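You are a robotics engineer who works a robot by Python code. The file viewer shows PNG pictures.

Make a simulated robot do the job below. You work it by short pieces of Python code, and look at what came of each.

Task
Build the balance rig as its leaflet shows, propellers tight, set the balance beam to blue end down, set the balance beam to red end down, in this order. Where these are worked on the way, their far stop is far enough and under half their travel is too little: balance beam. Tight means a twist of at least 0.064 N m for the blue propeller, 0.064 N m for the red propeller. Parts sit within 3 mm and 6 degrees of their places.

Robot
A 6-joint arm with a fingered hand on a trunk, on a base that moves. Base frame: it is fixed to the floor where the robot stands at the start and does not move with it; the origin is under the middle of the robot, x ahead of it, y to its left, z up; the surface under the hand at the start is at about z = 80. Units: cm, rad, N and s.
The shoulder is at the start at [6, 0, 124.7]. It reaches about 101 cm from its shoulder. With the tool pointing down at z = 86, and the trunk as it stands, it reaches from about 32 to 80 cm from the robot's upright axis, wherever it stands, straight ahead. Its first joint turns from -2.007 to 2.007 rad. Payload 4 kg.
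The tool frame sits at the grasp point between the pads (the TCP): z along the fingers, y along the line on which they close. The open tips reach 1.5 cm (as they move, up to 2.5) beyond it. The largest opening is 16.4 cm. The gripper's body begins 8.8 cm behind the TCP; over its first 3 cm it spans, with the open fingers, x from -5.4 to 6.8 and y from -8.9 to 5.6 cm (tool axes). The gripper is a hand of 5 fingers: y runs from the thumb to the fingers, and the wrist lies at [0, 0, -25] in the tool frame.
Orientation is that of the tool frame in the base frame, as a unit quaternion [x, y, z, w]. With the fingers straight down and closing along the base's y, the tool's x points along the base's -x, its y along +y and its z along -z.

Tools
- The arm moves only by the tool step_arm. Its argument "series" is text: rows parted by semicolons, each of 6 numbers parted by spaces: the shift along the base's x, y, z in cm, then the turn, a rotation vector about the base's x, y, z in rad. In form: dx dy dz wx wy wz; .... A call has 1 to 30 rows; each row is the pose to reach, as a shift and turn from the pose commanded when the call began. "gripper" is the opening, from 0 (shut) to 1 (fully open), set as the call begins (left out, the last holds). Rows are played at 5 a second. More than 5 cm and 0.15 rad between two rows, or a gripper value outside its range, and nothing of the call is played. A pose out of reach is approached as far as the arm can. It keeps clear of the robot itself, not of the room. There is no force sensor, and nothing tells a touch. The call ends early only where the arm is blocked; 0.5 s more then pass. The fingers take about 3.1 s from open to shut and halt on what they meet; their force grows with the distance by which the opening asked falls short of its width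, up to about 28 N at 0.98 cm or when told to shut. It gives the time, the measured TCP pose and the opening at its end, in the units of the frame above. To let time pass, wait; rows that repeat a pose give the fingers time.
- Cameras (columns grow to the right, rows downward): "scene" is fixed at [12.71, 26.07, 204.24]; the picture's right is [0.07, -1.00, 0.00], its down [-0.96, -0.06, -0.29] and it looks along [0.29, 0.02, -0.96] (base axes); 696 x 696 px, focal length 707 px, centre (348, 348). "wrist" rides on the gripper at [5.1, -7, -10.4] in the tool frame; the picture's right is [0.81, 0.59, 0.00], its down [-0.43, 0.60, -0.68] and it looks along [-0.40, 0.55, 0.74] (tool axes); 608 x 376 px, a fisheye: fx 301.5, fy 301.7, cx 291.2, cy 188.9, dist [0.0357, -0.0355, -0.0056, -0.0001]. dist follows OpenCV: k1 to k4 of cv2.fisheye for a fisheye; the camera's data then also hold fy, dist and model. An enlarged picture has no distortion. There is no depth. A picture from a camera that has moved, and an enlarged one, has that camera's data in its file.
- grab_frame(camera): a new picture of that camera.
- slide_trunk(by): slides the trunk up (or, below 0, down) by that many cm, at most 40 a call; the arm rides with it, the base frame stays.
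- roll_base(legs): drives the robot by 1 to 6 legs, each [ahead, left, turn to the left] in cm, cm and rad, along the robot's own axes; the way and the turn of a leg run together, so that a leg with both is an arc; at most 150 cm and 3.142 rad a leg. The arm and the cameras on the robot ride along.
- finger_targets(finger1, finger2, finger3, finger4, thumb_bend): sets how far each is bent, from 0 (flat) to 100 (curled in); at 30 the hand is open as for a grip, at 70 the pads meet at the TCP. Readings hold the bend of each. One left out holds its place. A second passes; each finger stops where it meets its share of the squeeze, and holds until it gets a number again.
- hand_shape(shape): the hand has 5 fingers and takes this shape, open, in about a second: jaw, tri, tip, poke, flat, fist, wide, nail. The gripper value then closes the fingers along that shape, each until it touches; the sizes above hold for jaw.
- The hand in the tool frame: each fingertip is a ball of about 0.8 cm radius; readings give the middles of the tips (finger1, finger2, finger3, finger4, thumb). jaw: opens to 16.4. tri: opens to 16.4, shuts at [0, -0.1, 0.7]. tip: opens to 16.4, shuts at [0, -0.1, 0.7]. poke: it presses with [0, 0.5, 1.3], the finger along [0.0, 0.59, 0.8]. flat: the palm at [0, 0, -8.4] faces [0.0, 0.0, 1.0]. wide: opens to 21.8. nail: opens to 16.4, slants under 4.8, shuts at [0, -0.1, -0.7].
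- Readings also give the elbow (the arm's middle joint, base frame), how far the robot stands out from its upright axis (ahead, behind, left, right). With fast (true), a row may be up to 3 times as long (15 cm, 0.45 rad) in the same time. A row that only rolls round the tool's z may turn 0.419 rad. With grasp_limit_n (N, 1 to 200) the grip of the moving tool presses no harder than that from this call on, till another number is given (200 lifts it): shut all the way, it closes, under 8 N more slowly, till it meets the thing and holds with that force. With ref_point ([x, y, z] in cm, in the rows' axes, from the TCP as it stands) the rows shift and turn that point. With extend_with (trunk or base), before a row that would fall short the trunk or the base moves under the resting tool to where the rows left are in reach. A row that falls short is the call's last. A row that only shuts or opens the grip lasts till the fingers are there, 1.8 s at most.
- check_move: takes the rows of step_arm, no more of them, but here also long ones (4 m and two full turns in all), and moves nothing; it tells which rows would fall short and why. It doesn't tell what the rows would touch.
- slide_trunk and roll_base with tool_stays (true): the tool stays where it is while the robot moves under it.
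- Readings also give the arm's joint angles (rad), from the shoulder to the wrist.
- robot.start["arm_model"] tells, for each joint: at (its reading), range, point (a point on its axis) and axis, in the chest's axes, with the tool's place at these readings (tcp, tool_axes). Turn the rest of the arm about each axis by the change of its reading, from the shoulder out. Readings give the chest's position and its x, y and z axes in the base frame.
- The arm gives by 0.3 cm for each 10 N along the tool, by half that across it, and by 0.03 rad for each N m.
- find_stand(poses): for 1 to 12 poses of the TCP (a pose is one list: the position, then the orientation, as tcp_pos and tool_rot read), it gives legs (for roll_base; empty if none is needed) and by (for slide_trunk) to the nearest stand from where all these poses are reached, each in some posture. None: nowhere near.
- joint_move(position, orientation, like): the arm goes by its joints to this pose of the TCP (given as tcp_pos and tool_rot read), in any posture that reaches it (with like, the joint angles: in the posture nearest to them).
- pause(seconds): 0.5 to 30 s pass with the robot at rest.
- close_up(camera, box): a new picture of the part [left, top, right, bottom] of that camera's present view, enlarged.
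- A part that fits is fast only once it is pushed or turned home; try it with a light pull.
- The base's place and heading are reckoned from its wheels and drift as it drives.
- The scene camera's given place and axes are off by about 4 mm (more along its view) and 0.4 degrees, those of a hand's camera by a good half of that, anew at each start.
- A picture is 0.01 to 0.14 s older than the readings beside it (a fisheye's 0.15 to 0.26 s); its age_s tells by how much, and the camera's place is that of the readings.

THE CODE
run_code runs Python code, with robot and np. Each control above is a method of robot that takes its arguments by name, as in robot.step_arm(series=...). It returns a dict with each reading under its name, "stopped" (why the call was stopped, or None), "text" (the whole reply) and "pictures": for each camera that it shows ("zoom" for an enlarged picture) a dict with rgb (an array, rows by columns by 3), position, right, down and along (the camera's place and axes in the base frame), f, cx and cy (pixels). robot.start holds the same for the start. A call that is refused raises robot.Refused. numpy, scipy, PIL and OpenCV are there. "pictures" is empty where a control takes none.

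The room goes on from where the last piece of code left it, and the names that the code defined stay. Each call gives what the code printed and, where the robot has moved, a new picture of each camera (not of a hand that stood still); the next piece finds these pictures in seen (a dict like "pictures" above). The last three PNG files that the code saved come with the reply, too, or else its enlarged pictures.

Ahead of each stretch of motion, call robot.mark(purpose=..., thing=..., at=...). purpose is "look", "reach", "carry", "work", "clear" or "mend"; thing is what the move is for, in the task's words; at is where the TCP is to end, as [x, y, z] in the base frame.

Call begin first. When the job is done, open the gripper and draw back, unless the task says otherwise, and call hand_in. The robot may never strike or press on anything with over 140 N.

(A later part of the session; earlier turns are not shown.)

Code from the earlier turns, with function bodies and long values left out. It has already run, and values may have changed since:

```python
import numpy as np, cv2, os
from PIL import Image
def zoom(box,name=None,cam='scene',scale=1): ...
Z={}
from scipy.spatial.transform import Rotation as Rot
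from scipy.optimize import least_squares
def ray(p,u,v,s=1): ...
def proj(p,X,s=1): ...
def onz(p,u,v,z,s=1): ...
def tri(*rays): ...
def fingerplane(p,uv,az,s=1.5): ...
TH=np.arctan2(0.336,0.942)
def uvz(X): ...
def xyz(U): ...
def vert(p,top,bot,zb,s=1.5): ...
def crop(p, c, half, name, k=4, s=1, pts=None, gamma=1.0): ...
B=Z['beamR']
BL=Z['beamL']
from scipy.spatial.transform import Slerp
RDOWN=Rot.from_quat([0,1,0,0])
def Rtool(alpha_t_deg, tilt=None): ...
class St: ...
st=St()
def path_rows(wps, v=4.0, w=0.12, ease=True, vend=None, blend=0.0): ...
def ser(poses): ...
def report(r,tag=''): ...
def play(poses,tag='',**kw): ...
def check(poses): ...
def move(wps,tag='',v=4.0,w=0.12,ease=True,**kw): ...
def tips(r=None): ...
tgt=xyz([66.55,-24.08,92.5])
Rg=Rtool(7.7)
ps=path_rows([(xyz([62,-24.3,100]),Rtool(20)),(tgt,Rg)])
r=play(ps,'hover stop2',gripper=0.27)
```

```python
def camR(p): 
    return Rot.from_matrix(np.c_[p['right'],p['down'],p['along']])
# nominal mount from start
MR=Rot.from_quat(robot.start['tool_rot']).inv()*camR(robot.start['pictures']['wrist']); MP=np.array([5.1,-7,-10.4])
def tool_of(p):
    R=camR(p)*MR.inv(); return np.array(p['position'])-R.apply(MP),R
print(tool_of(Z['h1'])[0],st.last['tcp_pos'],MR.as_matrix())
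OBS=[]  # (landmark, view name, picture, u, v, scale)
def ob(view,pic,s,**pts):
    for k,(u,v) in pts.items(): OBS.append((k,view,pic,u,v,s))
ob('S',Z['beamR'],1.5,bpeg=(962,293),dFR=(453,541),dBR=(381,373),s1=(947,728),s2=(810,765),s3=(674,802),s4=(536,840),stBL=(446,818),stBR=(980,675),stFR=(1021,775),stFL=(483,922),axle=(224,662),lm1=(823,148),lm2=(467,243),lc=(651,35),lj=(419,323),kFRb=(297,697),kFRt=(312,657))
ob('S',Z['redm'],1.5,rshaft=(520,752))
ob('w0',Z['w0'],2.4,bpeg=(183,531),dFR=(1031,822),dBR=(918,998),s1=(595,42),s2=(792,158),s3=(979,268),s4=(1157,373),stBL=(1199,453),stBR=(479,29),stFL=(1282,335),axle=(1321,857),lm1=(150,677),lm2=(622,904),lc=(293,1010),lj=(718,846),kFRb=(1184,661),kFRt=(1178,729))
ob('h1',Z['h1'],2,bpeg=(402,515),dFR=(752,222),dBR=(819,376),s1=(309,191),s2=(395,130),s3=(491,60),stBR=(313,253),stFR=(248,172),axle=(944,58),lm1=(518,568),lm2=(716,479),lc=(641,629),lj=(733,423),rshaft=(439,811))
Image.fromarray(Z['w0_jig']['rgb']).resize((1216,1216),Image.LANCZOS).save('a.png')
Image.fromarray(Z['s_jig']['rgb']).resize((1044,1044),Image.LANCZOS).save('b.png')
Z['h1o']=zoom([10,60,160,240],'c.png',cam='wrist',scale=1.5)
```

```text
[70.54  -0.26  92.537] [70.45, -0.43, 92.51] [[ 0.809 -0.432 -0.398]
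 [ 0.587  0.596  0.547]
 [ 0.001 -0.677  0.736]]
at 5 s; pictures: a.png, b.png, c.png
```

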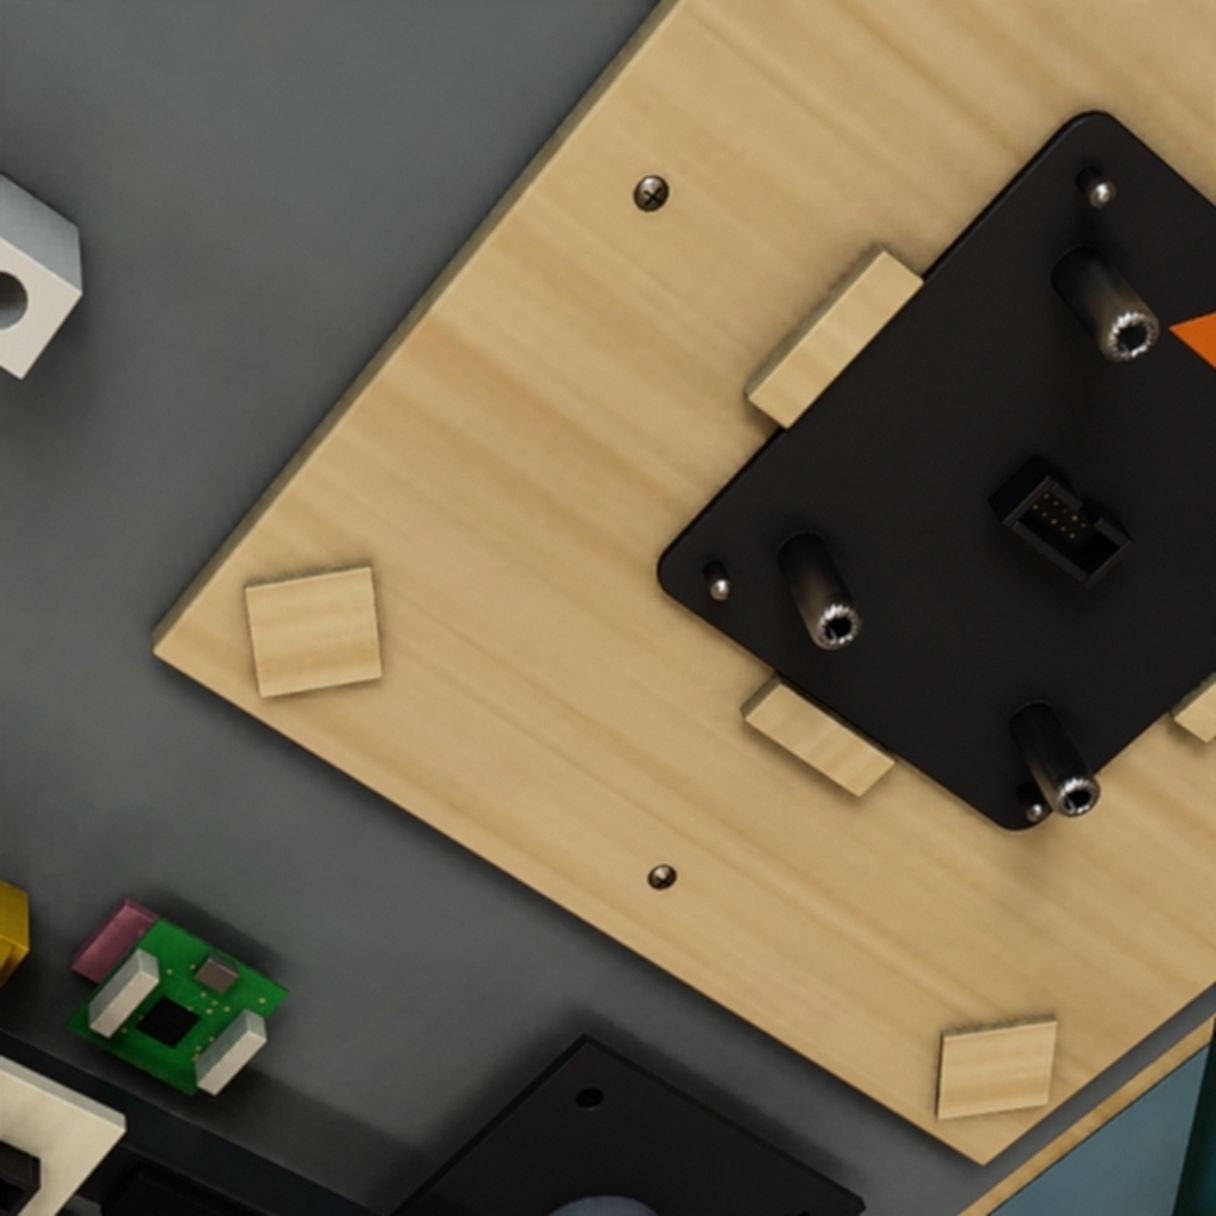

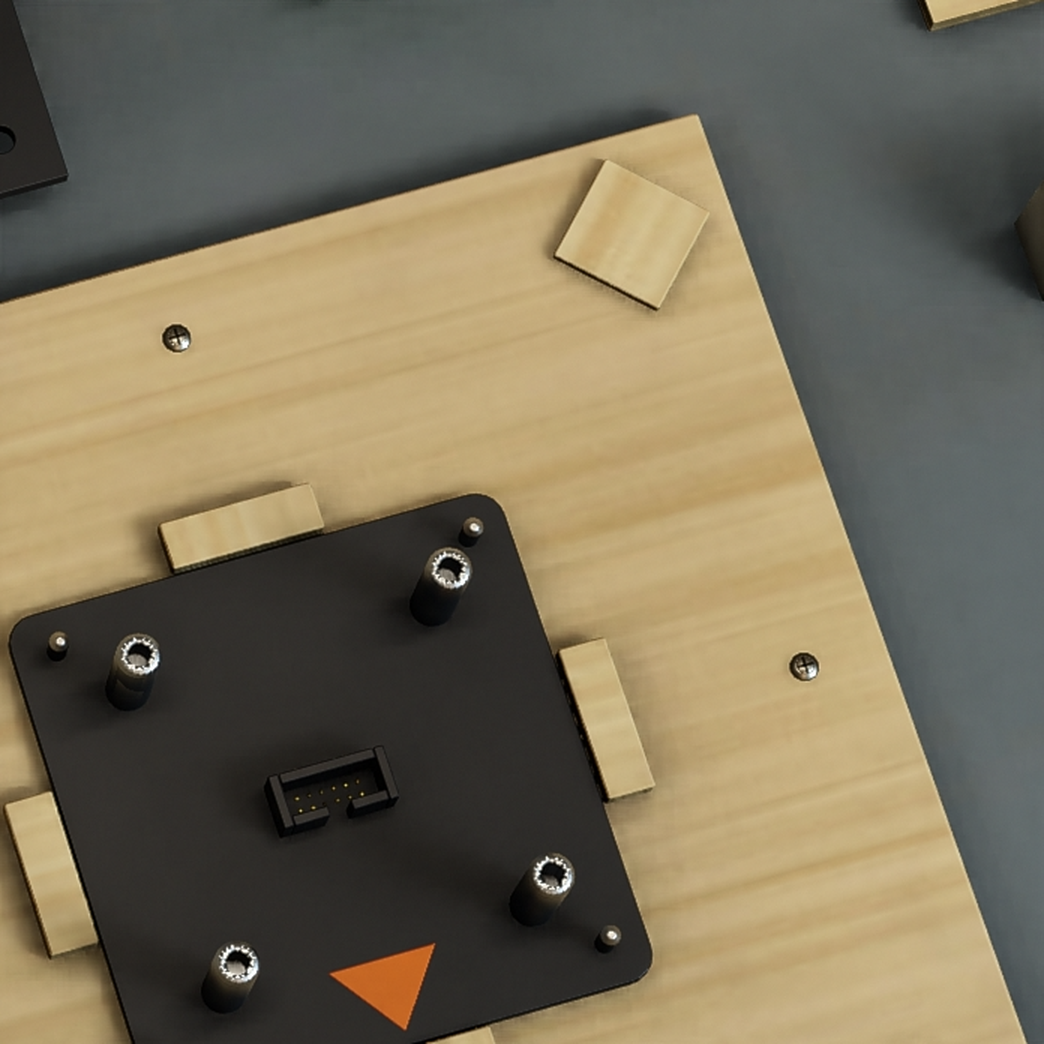

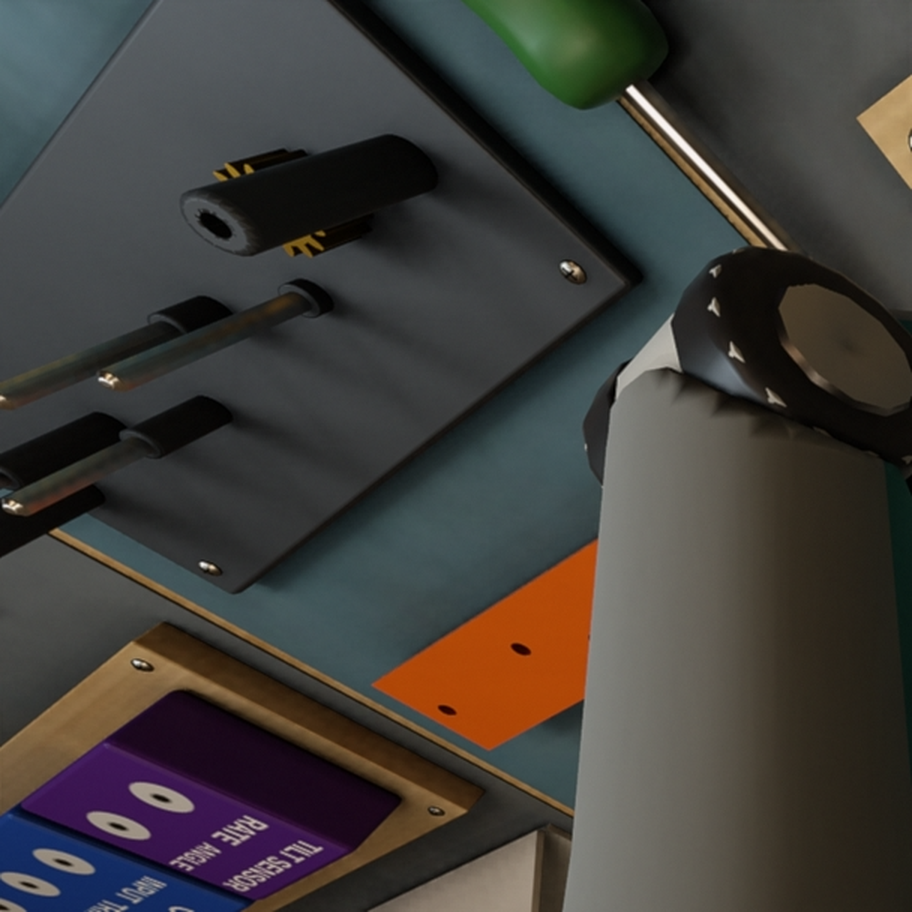

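```python
ob('w0',Z['w0_jig'],2,js1=(651,194),js2=(662,877),jBR=(154,652),so1=(1131,337),so2=(837,627),so3=(1075,796),tri1=(1170,328),pin1=(1102,193),pin2=(720,588))
ob('S',Z['s_jig'],1.5,js1=(805,665),js2=(177,337),jBR=(697,115),so1=(553,874),so2=(450,568),so3=(138,654),tri1=(436,943),pin1=(611,935),pin2=(473,526))
CAL={'S':np.zeros(6),'M':np.zeros(6),'V':{},'L':{}}
def corr(pic,view,cal=None):
    cal=cal or CAL; q=dict(pic); R=camR(pic); P=np.array(pic['position'],float)
    if view.startswith('S'):
        d=cal['S']; P=P+d[:3]; R=Rot.from_rotvec(d[3:])*R
    else:
        d=cal['M']; Rt=R*MR.inv(); Pt=P-Rt.apply(MP)
        e=cal['V'].get(view,np.zeros(6)); Rt=Rot.from_rotvec(e[3:])*Rt; Pt=Pt+e[:3]
        P=Pt+Rt.apply(MP+d[:3]); R=Rt*Rot.from_rotvec(d[3:])*MR
    m=R.as_matrix(); q['position']=P; q['right'],q['down'],q['along']=m[:,0],m[:,1],m[:,2]
    return q
EXTRA=[]
def BA(verbose=True,sv=0.05,sr=0.001):
    names=sorted({o[0] for o in OBS if len({x[1] for x in OBS if x[0]==o[0]})>1}); views=sorted({o[1] for o in OBS if not o[1].startswith('S')})
    obs=[o for o in OBS if o[0] in names]
    L0=[CAL['L'].get(n) if n in CAL['L'] else tri(*[ray(corr(o[2],o[1]),o[3],o[4],o[5]) for o in obs if o[0]==n])[0] for n in names]
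    x0=np.r_[CAL['S'],CAL['M'],np.concatenate([CAL['V'].get(v,np.zeros(6)) for v in views]),np.ravel(L0)]
    groups={}
    for o in obs: groups.setdefault((o[1],id(o[2]),o[5]),[]).append(o)
    def unpack(x):
        return {'S':x[:6],'M':x[6:12],'V':{v:x[12+6*i:18+6*i] for i,v in enumerate(views)},'L':dict(zip(names,x[12+6*len(views):].reshape(-1,3)))}
    def rep(c):
        out=[]
        for (v,_,s),g in groups.items():
            q=corr(g[0][2],v,c); out.append(np.atleast_2d(proj(q,np.array([c['L'][o[0]] for o in g]),s))-np.array([o[3:5] for o in g]))
        return np.vstack(out)
    def f(x):
        c=unpack(x); e=rep(c).ravel()/2.0; e=np.sign(e)*np.sqrt(2*(np.sqrt(1+e**2)-1))
        r=[e,c['S']/[.4,.4,.6,.006,.006,.006],c['M']/[.2,.2,.2,.004,.004,.004]]+[c['V'][v]/[sv,sv,sv,sr,sr,sr] for v in views]+[np.atleast_1d(g(c['L'])) for g in EXTRA]
        return np.concatenate(r)
    s=least_squares(f,x0,x_scale='jac'); c=unpack(s.x); CAL.update(c)
    e=rep(c); ol=[o for g in groups.values() for o in g]
    sd=np.sqrt(np.diag(np.linalg.inv(s.jac.T@s.jac)))
    if verbose:
        print('rms',np.sqrt((e**2).mean()),'big',[(o[0],o[1],x.round(1).tolist()) for o,x in zip(ol,e) if np.hypot(*x)>4])
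        print('S',c['S'][:3],c['S'][3:]*1000,'M',c['M'][:3],c['M'][3:]*1000,'sdM',sd[6:9],sd[9:12]*1000)
        for v in views: print(v,c['V'][v][:3],c['V'][v][3:]*1000)
    return c
c=BA()
for n,X in c['L'].items(): print(n,uvz(X))
Z['s_or']=zoom([580,160,696,276],'a.png',scale=1.2)
h=corr(Z['h1'],'h1')
print('stop front from wrist',[uvz(onz(h,*uv,80,2)) for uv in [(590,285),(620,264),(650,269)]])
```

```text
rms 0.7827281600977342 big [('axle', 'w0', [-2.9, 3.5])]
S [-0.176  0.089 -0.533] [-0.004  1.822  1.912] M [ 0.02   0.057 -0.059] [-3.344  0.896  0.724] sdM [0.12  0.116 0.194] [2.753 2.523 3.103]
h1 [ 0.006  0.001 -0.002] [-0.108 -0.026  0.35 ]
w0 [-0.003 -0.002  0.006] [ 0.209  0.167 -0.406]
axle [ 63.26  -14.632  84.204]
bpeg [ 66.426 -31.341  85.628]
dBR [ 67.683 -19.123  86.247]
dFR [ 63.757 -19.322  86.234]
jBR [ 56.97  -13.639  80.836]
js1 [ 45.278 -11.963  80.956]
js2 [55.256 -1.939 80.938]
kFRb [ 63.633 -17.104  80.171]
kFRt [ 63.68  -17.088  82.084]
lc [ 73.477 -27.017  86.08 ]
lj [ 70.617 -21.993  81.193]
lm1 [ 71.529 -31.009  82.623]
lm2 [ 71.485 -23.068  82.639]
pin1 [40.94  -6.284 81.94 ]
pin2 [49.603 -6.267 81.915]
rshaft [ 83.114 -43.759  82.785]
s1 [ 58.852 -29.415  81.454]
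s2 [ 58.857 -26.432  81.42 ]
s3 [ 58.846 -23.446  81.411]
s4 [ 58.835 -20.437  81.385]
so1 [42.066 -5.154 83.909]
so2 [48.444 -5.137 83.889]
so3 [48.443  1.243 83.805]
stBL [ 60.006 -19.038  80.655]
stBR [ 60.051 -30.839  80.569]
stFL [ 57.636 -19.034  80.609]
stFR [ 57.699 -30.871  80.61 ]
tri1 [41.836 -3.067 81.277]
stop front from wrist [array([ 64.833, -24.22 ,  80.   ]), array([ 64.736, -23.112,  80.   ]), array([ 65.295, -22.372,  80.   ])]
at 5 s; pictures: a.png
```

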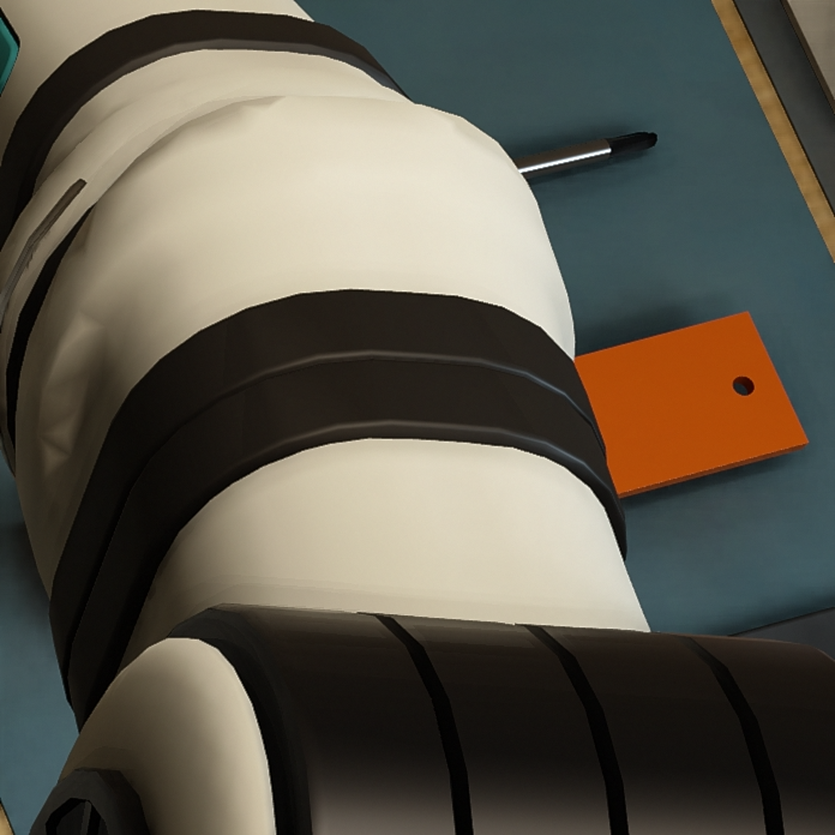

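```python
ob('S',Z['s_or'],1.2,oBR=(749,312),oFR=(808,441),oh=(743,385))
ob('h1',Z['h1o'],1.5,oBR=(490,750),oFR=(372,685),oh=(447,710))
def samez(*ns,sd=0.02): 
    EXTRA.append(lambda L:[(L[n][2]-np.mean([L[m][2] for m in ns]))/sd for n in ns])
samez('s1','s2','s3','s4');samez('js1','js2');samez('so1','so2','so3');samez('stBL','stBR','stFL','stFR',sd=.04);samez('oBR','oFR','oh',sd=.04);samez('dFR','dBR',sd=.04);samez('lm1','lm2')
c=BA()
for n,X in c['L'].items(): print(n,uvz(X))
def sc(k): return corr(Z[k],'S')
def circfit(P,r=None):
    P=np.array(P)[:,:2]
    s=least_squares(lambda x:np.hypot(*(P-x[:2]).T)-(r or x[2]),np.r_[P.mean(0)+[1,0],1.4]); return s.x
for zt in [79.9,80.0,80.1]:
    print(zt,circfit([uvz(onz(sc('beamR'),*uv,zt,1.5)) for uv in [(484,535),(500,560),(525,574),(552,578),(580,572)]],1.4), circfit([uvz(onz(corr(Z['h1'],'h1'),*uv,zt,2)) for uv in [(590,285),(620,264),(650,269)]],1.4))
print('screwdriver tip',uvz(onz(sc('h1s'),670,467,80.3,1.5)))
print('tool by camera',uvz(tool_of(Z['h1'])[0]),'cmd',uvz(st.p))
```

```text
rms 0.7899536782305022 big [('axle', 'w0', [-2.8, 3.4])]
S [-0.21   0.088 -0.535] [0.229 1.524 1.566] M [ 0.028  0.042 -0.06 ] [-3.986  0.913  0.875] sdM [0.117 0.113 0.194] [2.432 2.432 3.069]
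h1 [ 0.006  0.002 -0.   ] [-0.108 -0.026  0.294]
w0 [-0.003 -0.004  0.004] [ 0.253  0.166 -0.359]
axle [ 63.259 -14.623  84.213]
bpeg [ 66.419 -31.333  85.634]
dBR [ 67.683 -19.115  86.251]
dFR [ 63.751 -19.314  86.248]
jBR [ 56.97  -13.626  80.845]
js1 [ 45.279 -11.946  80.956]
js2 [55.257 -1.924 80.955]
kFRb [ 63.632 -17.092  80.183]
kFRt [ 63.678 -17.077  82.095]
lc [ 73.471 -27.011  86.09 ]
lj [ 70.612 -21.984  81.207]
lm1 [ 71.515 -30.998  82.643]
lm2 [ 71.484 -23.06   82.644]
oBR [ 65.941 -59.303  81.585]
oFR [ 61.973 -59.284  81.594]
oh [ 63.952 -58.29   81.597]
pin1 [40.94  -6.266 81.944]
pin2 [49.604 -6.251 81.924]
rshaft [ 83.101 -43.753  82.803]
s1 [ 58.858 -29.41   81.427]
s2 [ 58.854 -26.421  81.425]
s3 [ 58.841 -23.435  81.424]
s4 [ 58.821 -20.426  81.423]
so1 [42.07  -5.128 83.88 ]
so2 [48.449 -5.117 83.878]
so3 [48.435  1.246 83.872]
stBL [ 60.021 -19.024  80.624]
stBR [ 60.034 -30.822  80.608]
stFL [ 57.635 -19.022  80.615]
stFR [ 57.694 -30.859  80.615]
tri1 [41.837 -3.049 81.285]
79.9 [ 66.13  -23.539   1.4  ] [ 66.087 -23.553   1.4  ]
80.0 [ 66.095 -23.504   1.4  ] [ 66.062 -23.539   1.4  ]
80.1 [ 66.059 -23.47    1.4  ] [ 66.038 -23.524   1.4  ]
screwdriver tip [ 65.177 -34.619  80.3  ]
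tool by camera [ 66.352 -23.943  92.537] cmd [ 66.55 -24.08  92.5 ]
at 5 s; pictures: none, as the robot has not moved
```

```python
print(uvz(tri(ray(sc('h1s'),670,466,1.5),ray(corr(Z['w0'],'w0'),110,178,2.4))[0]))
print(uvz(tri(ray(sc('h1s'),684,508,1.5),ray(corr(Z['w0'],'w0'),143,104,2.4))[0]))
def toolcam(pic,view='x'):
    # corrected camera expressed in the tool frame
    q=dict(pic); d=CAL['M']; m=(Rot.from_rotvec(d[3:])*MR).as_matrix()
    q['position']=MP+d[:3]; q['right'],q['down'],q['along']=m[:,0],m[:,1],m[:,2]; return q
def sphere_outline(q,C,r,s=1):
    d=np.array(C)-q['position']; D=np.linalg.norm(d); d/=D
    a=np.cross(d,[0,0,1.]);a/=np.linalg.norm(a);b=np.cross(d,a); t=np.linspace(0,2*np.pi,60)
    rr=r*np.sqrt(1-(r/D)**2); cc=np.array(C)-d*r*r/D
    return proj(q,cc+rr*(np.outer(np.cos(t),a)+np.outer(np.sin(t),b)),s)
def canvas(p,s,gamma=1.0):
    a=np.array(Image.fromarray(p['rgb']).resize((int(p['rgb'].shape[1]*s),int(p['rgb'].shape[0]*s)),Image.LANCZOS))
    return np.ascontiguousarray((255*(a/255.)**gamma).astype(np.uint8))
def poly(im,uv,col=(255,255,0),closed=True,dots=False):
    uv=np.atleast_2d(uv)
    if dots:
        for x in uv: cv2.circle(im,(int(round(x[0]*16)),int(round(x[1]*16))),20,col,-1,cv2.LINE_AA,4)
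    else: cv2.polylines(im,[np.round(uv*16).astype(np.int32)],closed,col,1,cv2.LINE_AA,4)
Z['h1t']=zoom([215,95,395,275],cam='wrist')
im=canvas(Z['h1t'],2,0.7)
for t in np.array(st.last['fingertips'])[[1,2,4]]: poly(im,sphere_outline(toolcam(Z['h1t']),t,0.8,2))
Image.fromarray(im).save('a.png')
```

```text
[ 64.989 -34.373  80.817]
[ 63.672 -34.343  80.736]
at 5 s; pictures: a.png
```

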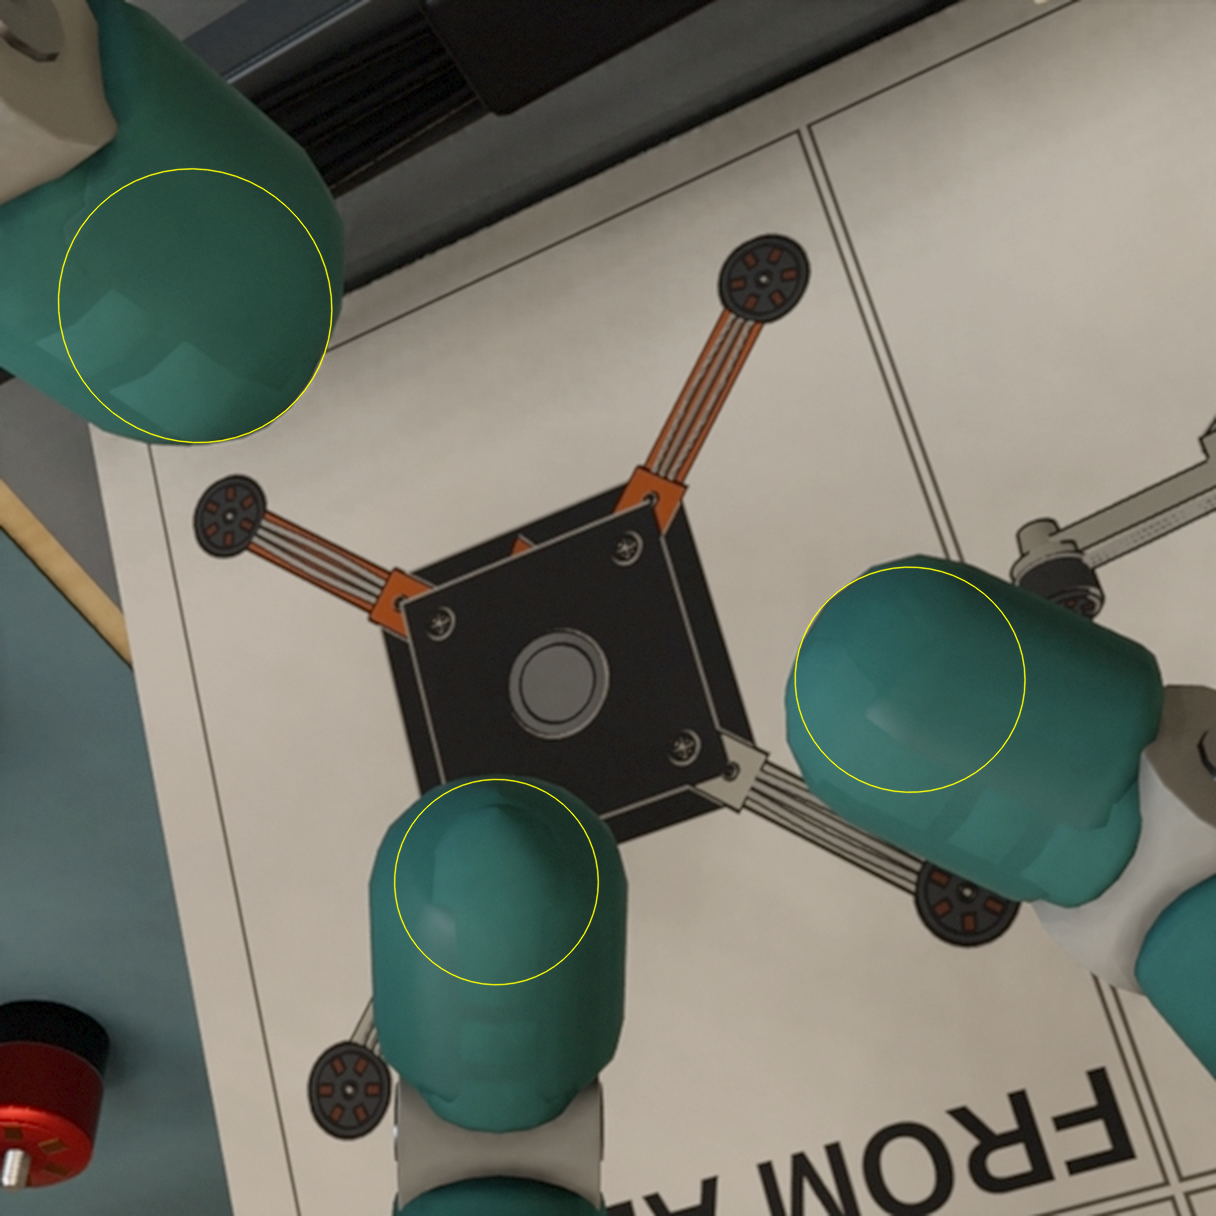

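```python
r=move([(xyz([66.27,-23.62,88.5]),Rg),(xyz([66.27,-23.6,81.2]),Rg)],'down stop2',v=2.2); tips()
Z['h2']=zoom([200,70,400,270],'a.png',cam='wrist',scale=2)
print('tool by camera',uvz(tool_of(Z['h2'])[0]))
Z['h2s']=zoom([450,190,590,330],'b.png',scale=1.5)
```

```text
down stop2 t 6.7 stopped None uvz [ 66.144 -23.635  81.58 ] err(uvz) [-0.126 -0.035  0.38 ] rot err [-0.006  0.001  0.002] open 4.61
tips [[11.28, -3.63, -1.12], [1.88, 2.36, -0.7], [-1.81, 2.43, -0.72], [-11.32, -3.62, -1.04], [0.01, -3.11, -0.76]] r [11.85   3.017  3.03  11.885  3.11 ] bend [0.0, 64.0, 64.0, 0.0, 53.0] q [0.0, 1.189, 0.0, 1.225, -0.007, 0.724, -0.473]
tool by camera [ 66.137 -23.629  81.501]
at 7 s; pictures: scene, wrist, a.png, b.png
```

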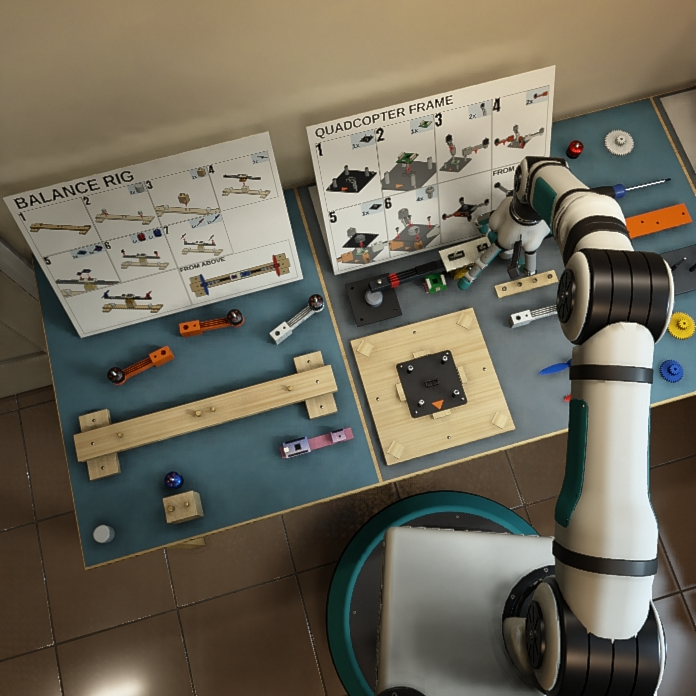

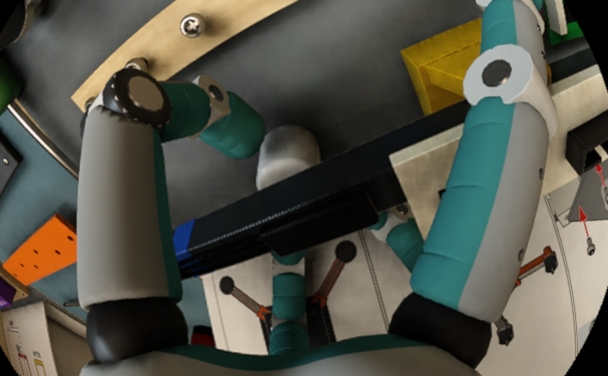

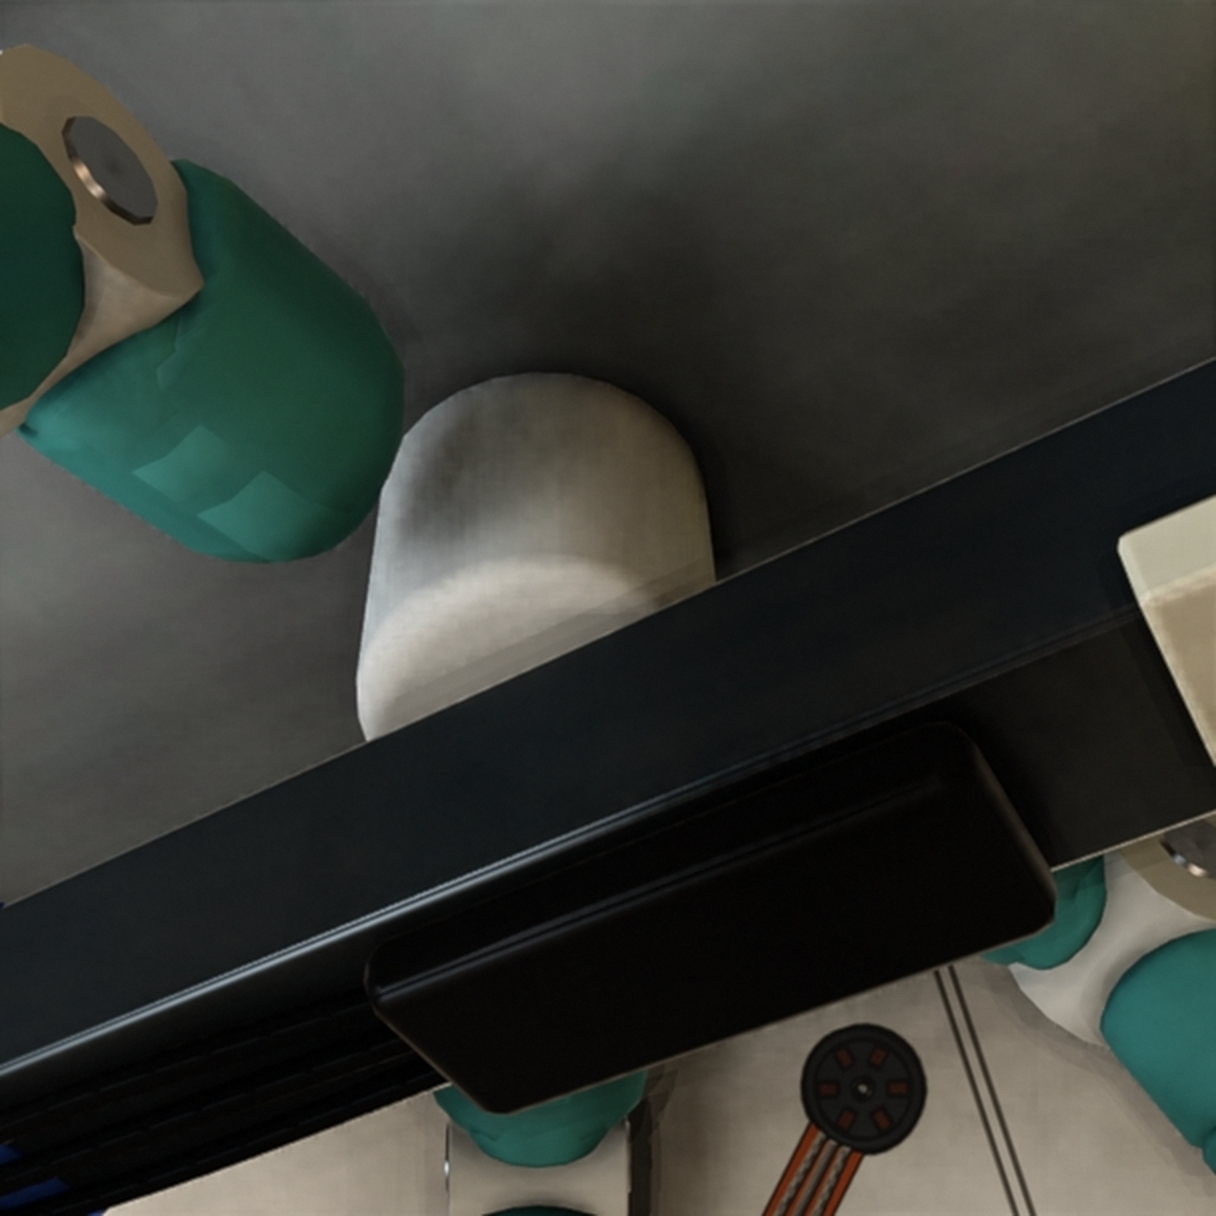

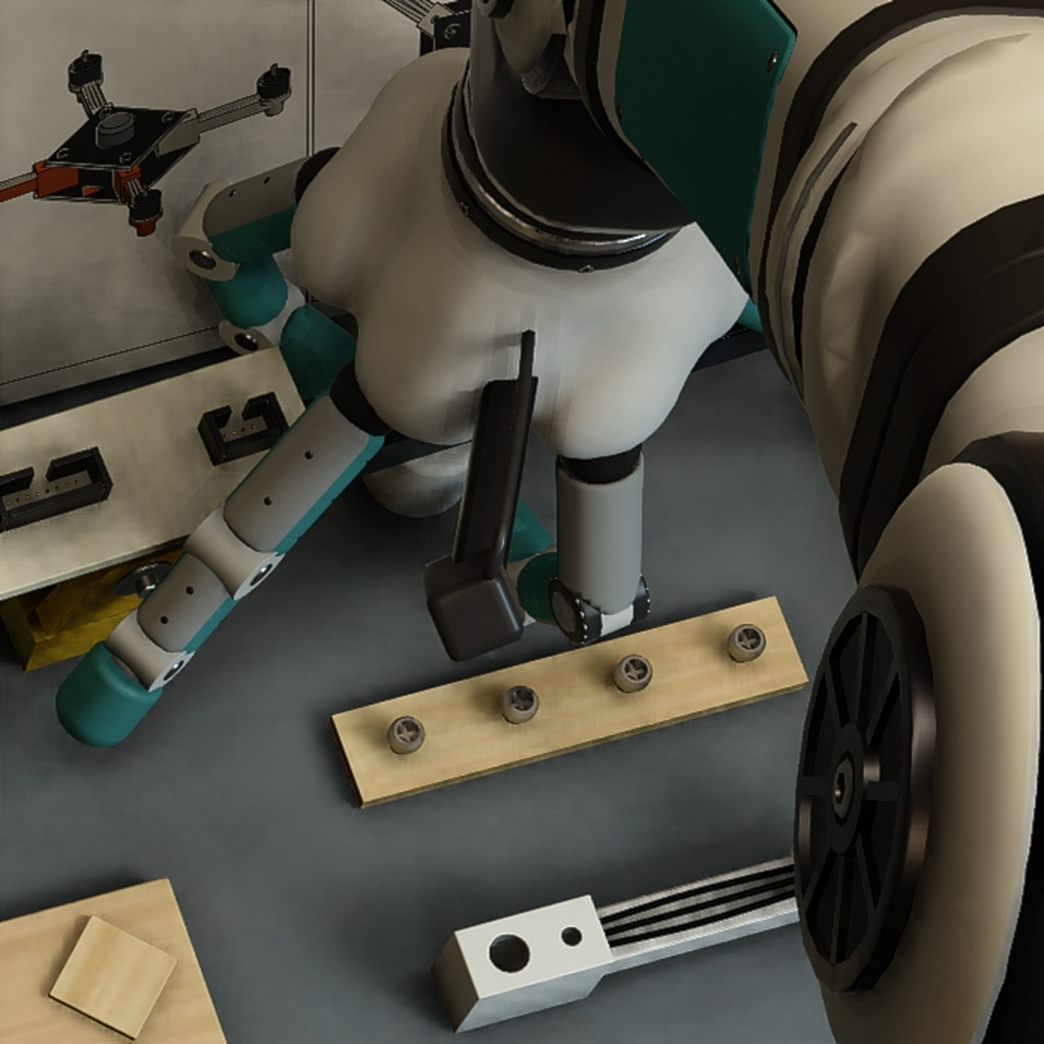

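```python
g=robot.grab_frame(camera='wrist'); print(g['text']); print([k for k in g])
print('tool by camera',uvz(tool_of(g['pictures']['wrist'])[0]),uvz(tool_of(seen['wrist'])[0]))
def circle3(C,r,axis=(0,0,1),n=72):
    ax=np.array(axis,float);ax/=np.linalg.norm(ax); a=np.cross(ax,[1,0,0.]);a/=np.linalg.norm(a);b=np.cross(ax,a);t=np.linspace(0,2*np.pi,n)
    return np.array(C)+r*(np.outer(np.cos(t),a)+np.outer(np.sin(t),b))
Z['h2']=zoom([200,70,400,270],cam='wrist')
q=corr(Z['h2'],'h2'); im=canvas(q,2,0.7)
for z,rr in [(80,1.4),(82.3,1.4),(82.5,1.2)]: poly(im,proj(q,circle3(xyz([66.08,-23.52,z]),rr),2))
poly(im,proj(q,np.array([CAL['L'][n] for n in ['lm2','dFR','lj']]),2),(255,0,0),dots=True)
Image.fromarray(im).save('a.png')
```

```text
taken
['stopped', 'text', 'taken', 'pictures']
tool by camera [ 66.137 -23.629  81.501] [ 66.137 -23.629  81.501]
at 7 s; pictures: a.png
```

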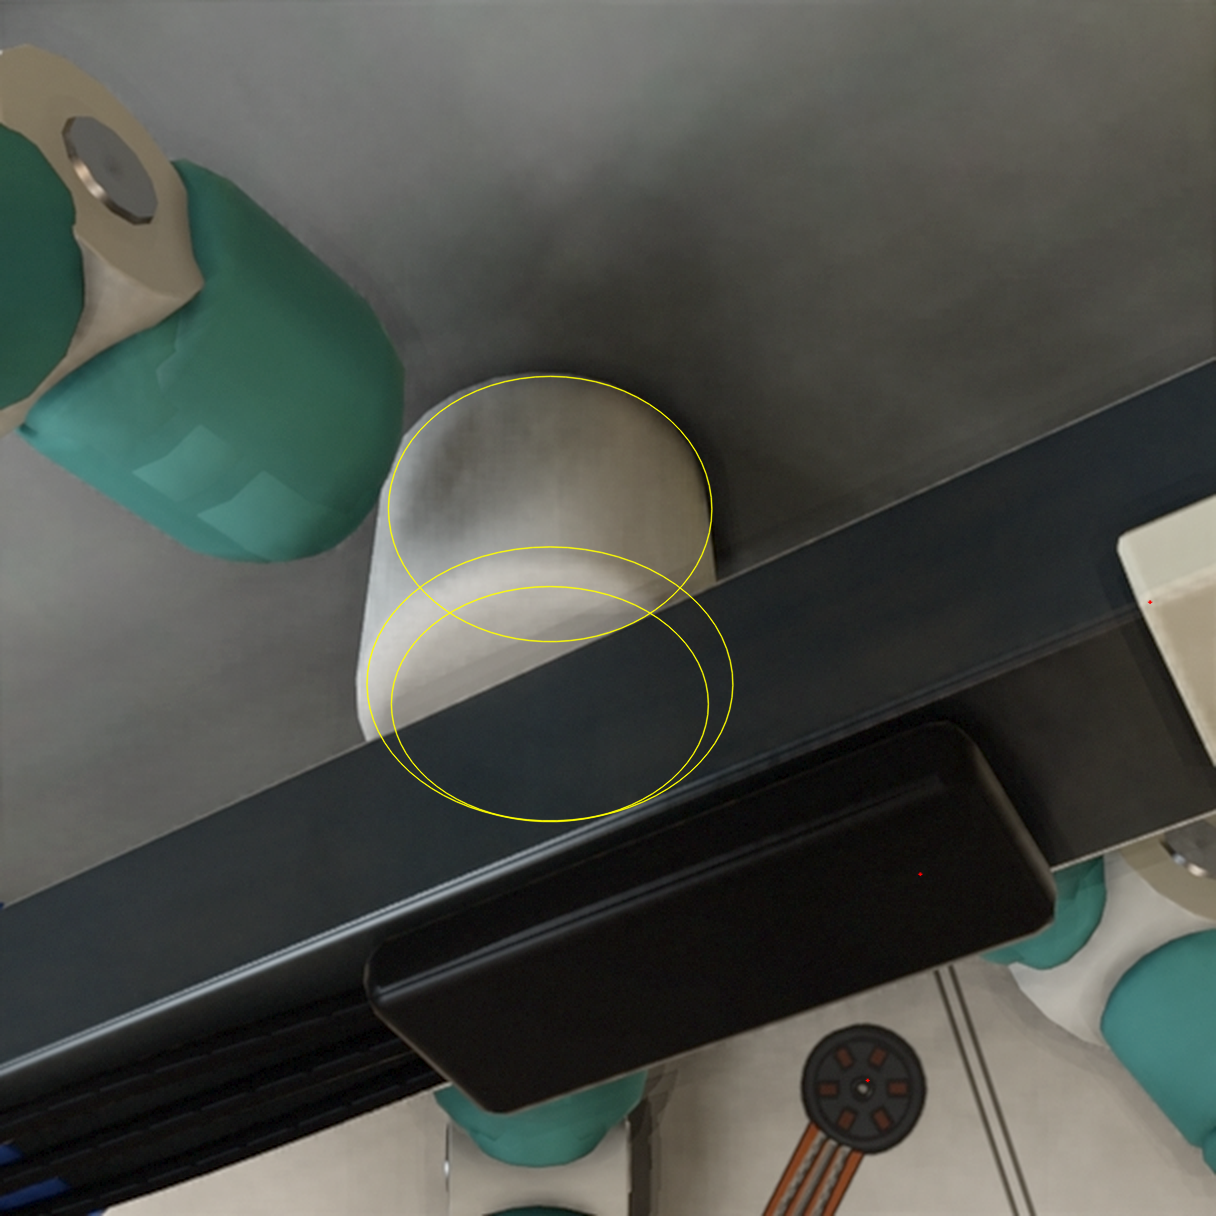

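```python
r=play([(xyz([66.24,-23.57,80.87]),Rg)],'sink')
r=play([(st.p,st.R)],'close',gripper=0.0); tips()
Z['h3']=zoom([200,70,400,270],'a.png',cam='wrist',scale=2)
print('tool by camera',uvz(tool_of(Z['h3'])[0]))
```

```text
sink t 7.3 stopped None uvz [ 66.213 -23.532  81.1  ] err(uvz) [-0.027  0.038  0.23 ] rot err [-0.006  0.001  0.002] open 4.64
close t 8.8 stopped None uvz [ 66.229 -23.665  81.07 ] err(uvz) [-0.011 -0.095  0.2  ] rot err [-0.004  0.002  0.002] open 2.37
tips [[11.02, -3.52, -0.86], [1.0, 1.42, -0.76], [-0.97, 1.35, -0.88], [-10.97, -3.51, -0.73], [-0.05, -2.11, -0.75]] r [11.569  1.737  1.662 11.518  2.111] bend [8.0, 71.0, 72.0, 9.0, 57.0] q [0.0, 1.197, 0.0, 1.22, -0.005, 0.723, -0.475]
tool by camera [ 66.142 -23.566  81.063]
at 9 s; pictures: scene, wrist, a.png
```

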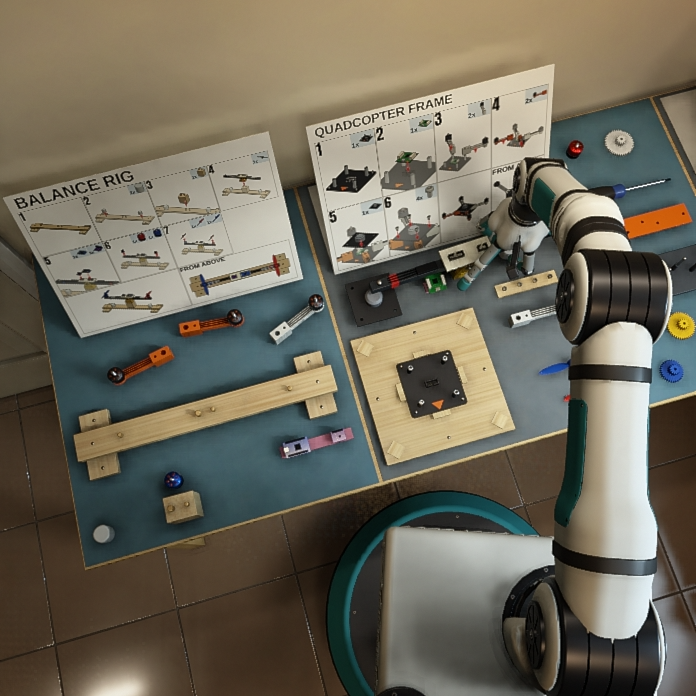

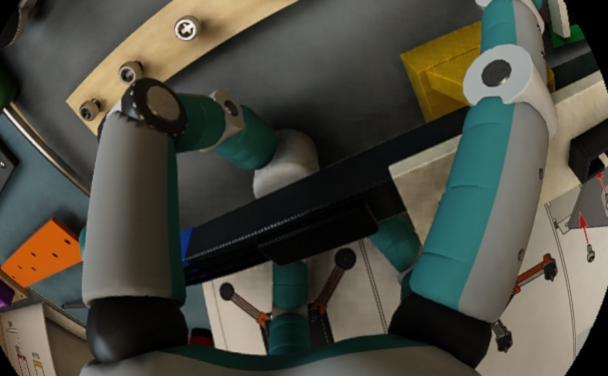

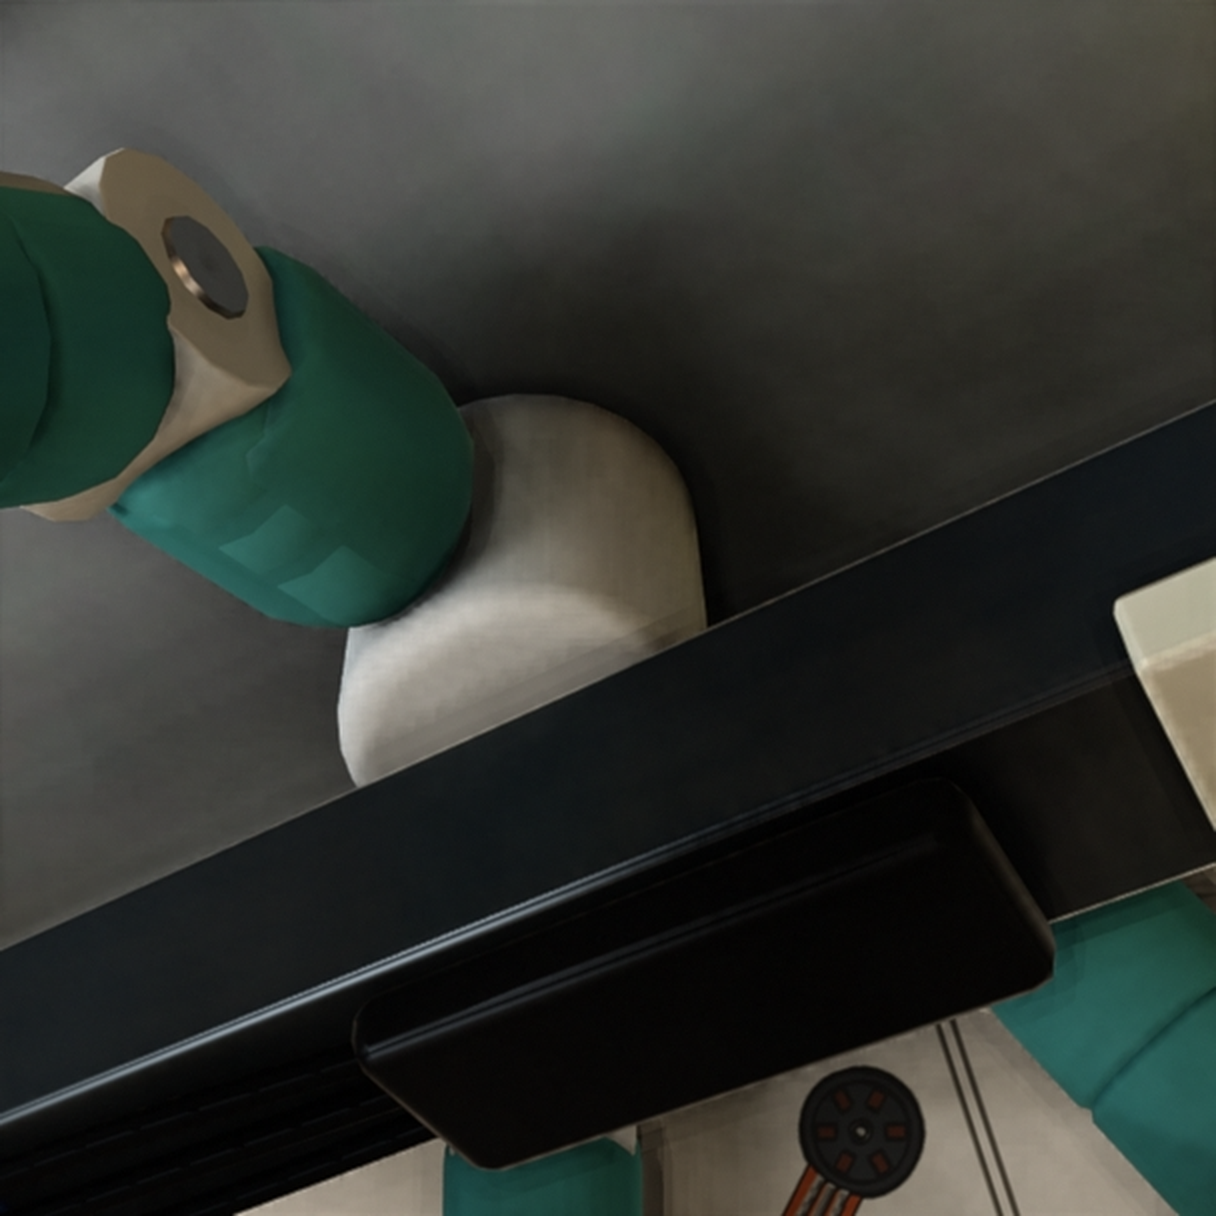

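```python
q=corr(Z['h3'],'h3'); im=canvas(q,2,0.7)
for z,rr in [(80,1.4),(82.3,1.4),(82.5,1.2)]: poly(im,proj(q,circle3(xyz([66.08,-23.52,z]),rr),2))
poly(im,proj(q,np.array([CAL['L'][n] for n in ['lm2','dFR','lj']]),2),(255,0,0),dots=True)
for t in np.array(st.last['fingertips'])[[1,2,4]]: poly(im,sphere_outline(toolcam(Z['h3']),t,0.8,2),(0,255,255))
Image.fromarray(im).save('a.png')
Z['h3s']=zoom([450,190,590,330],'b.png',scale=1.5)
```

```text
at 9 s; pictures: a.png, b.png
```

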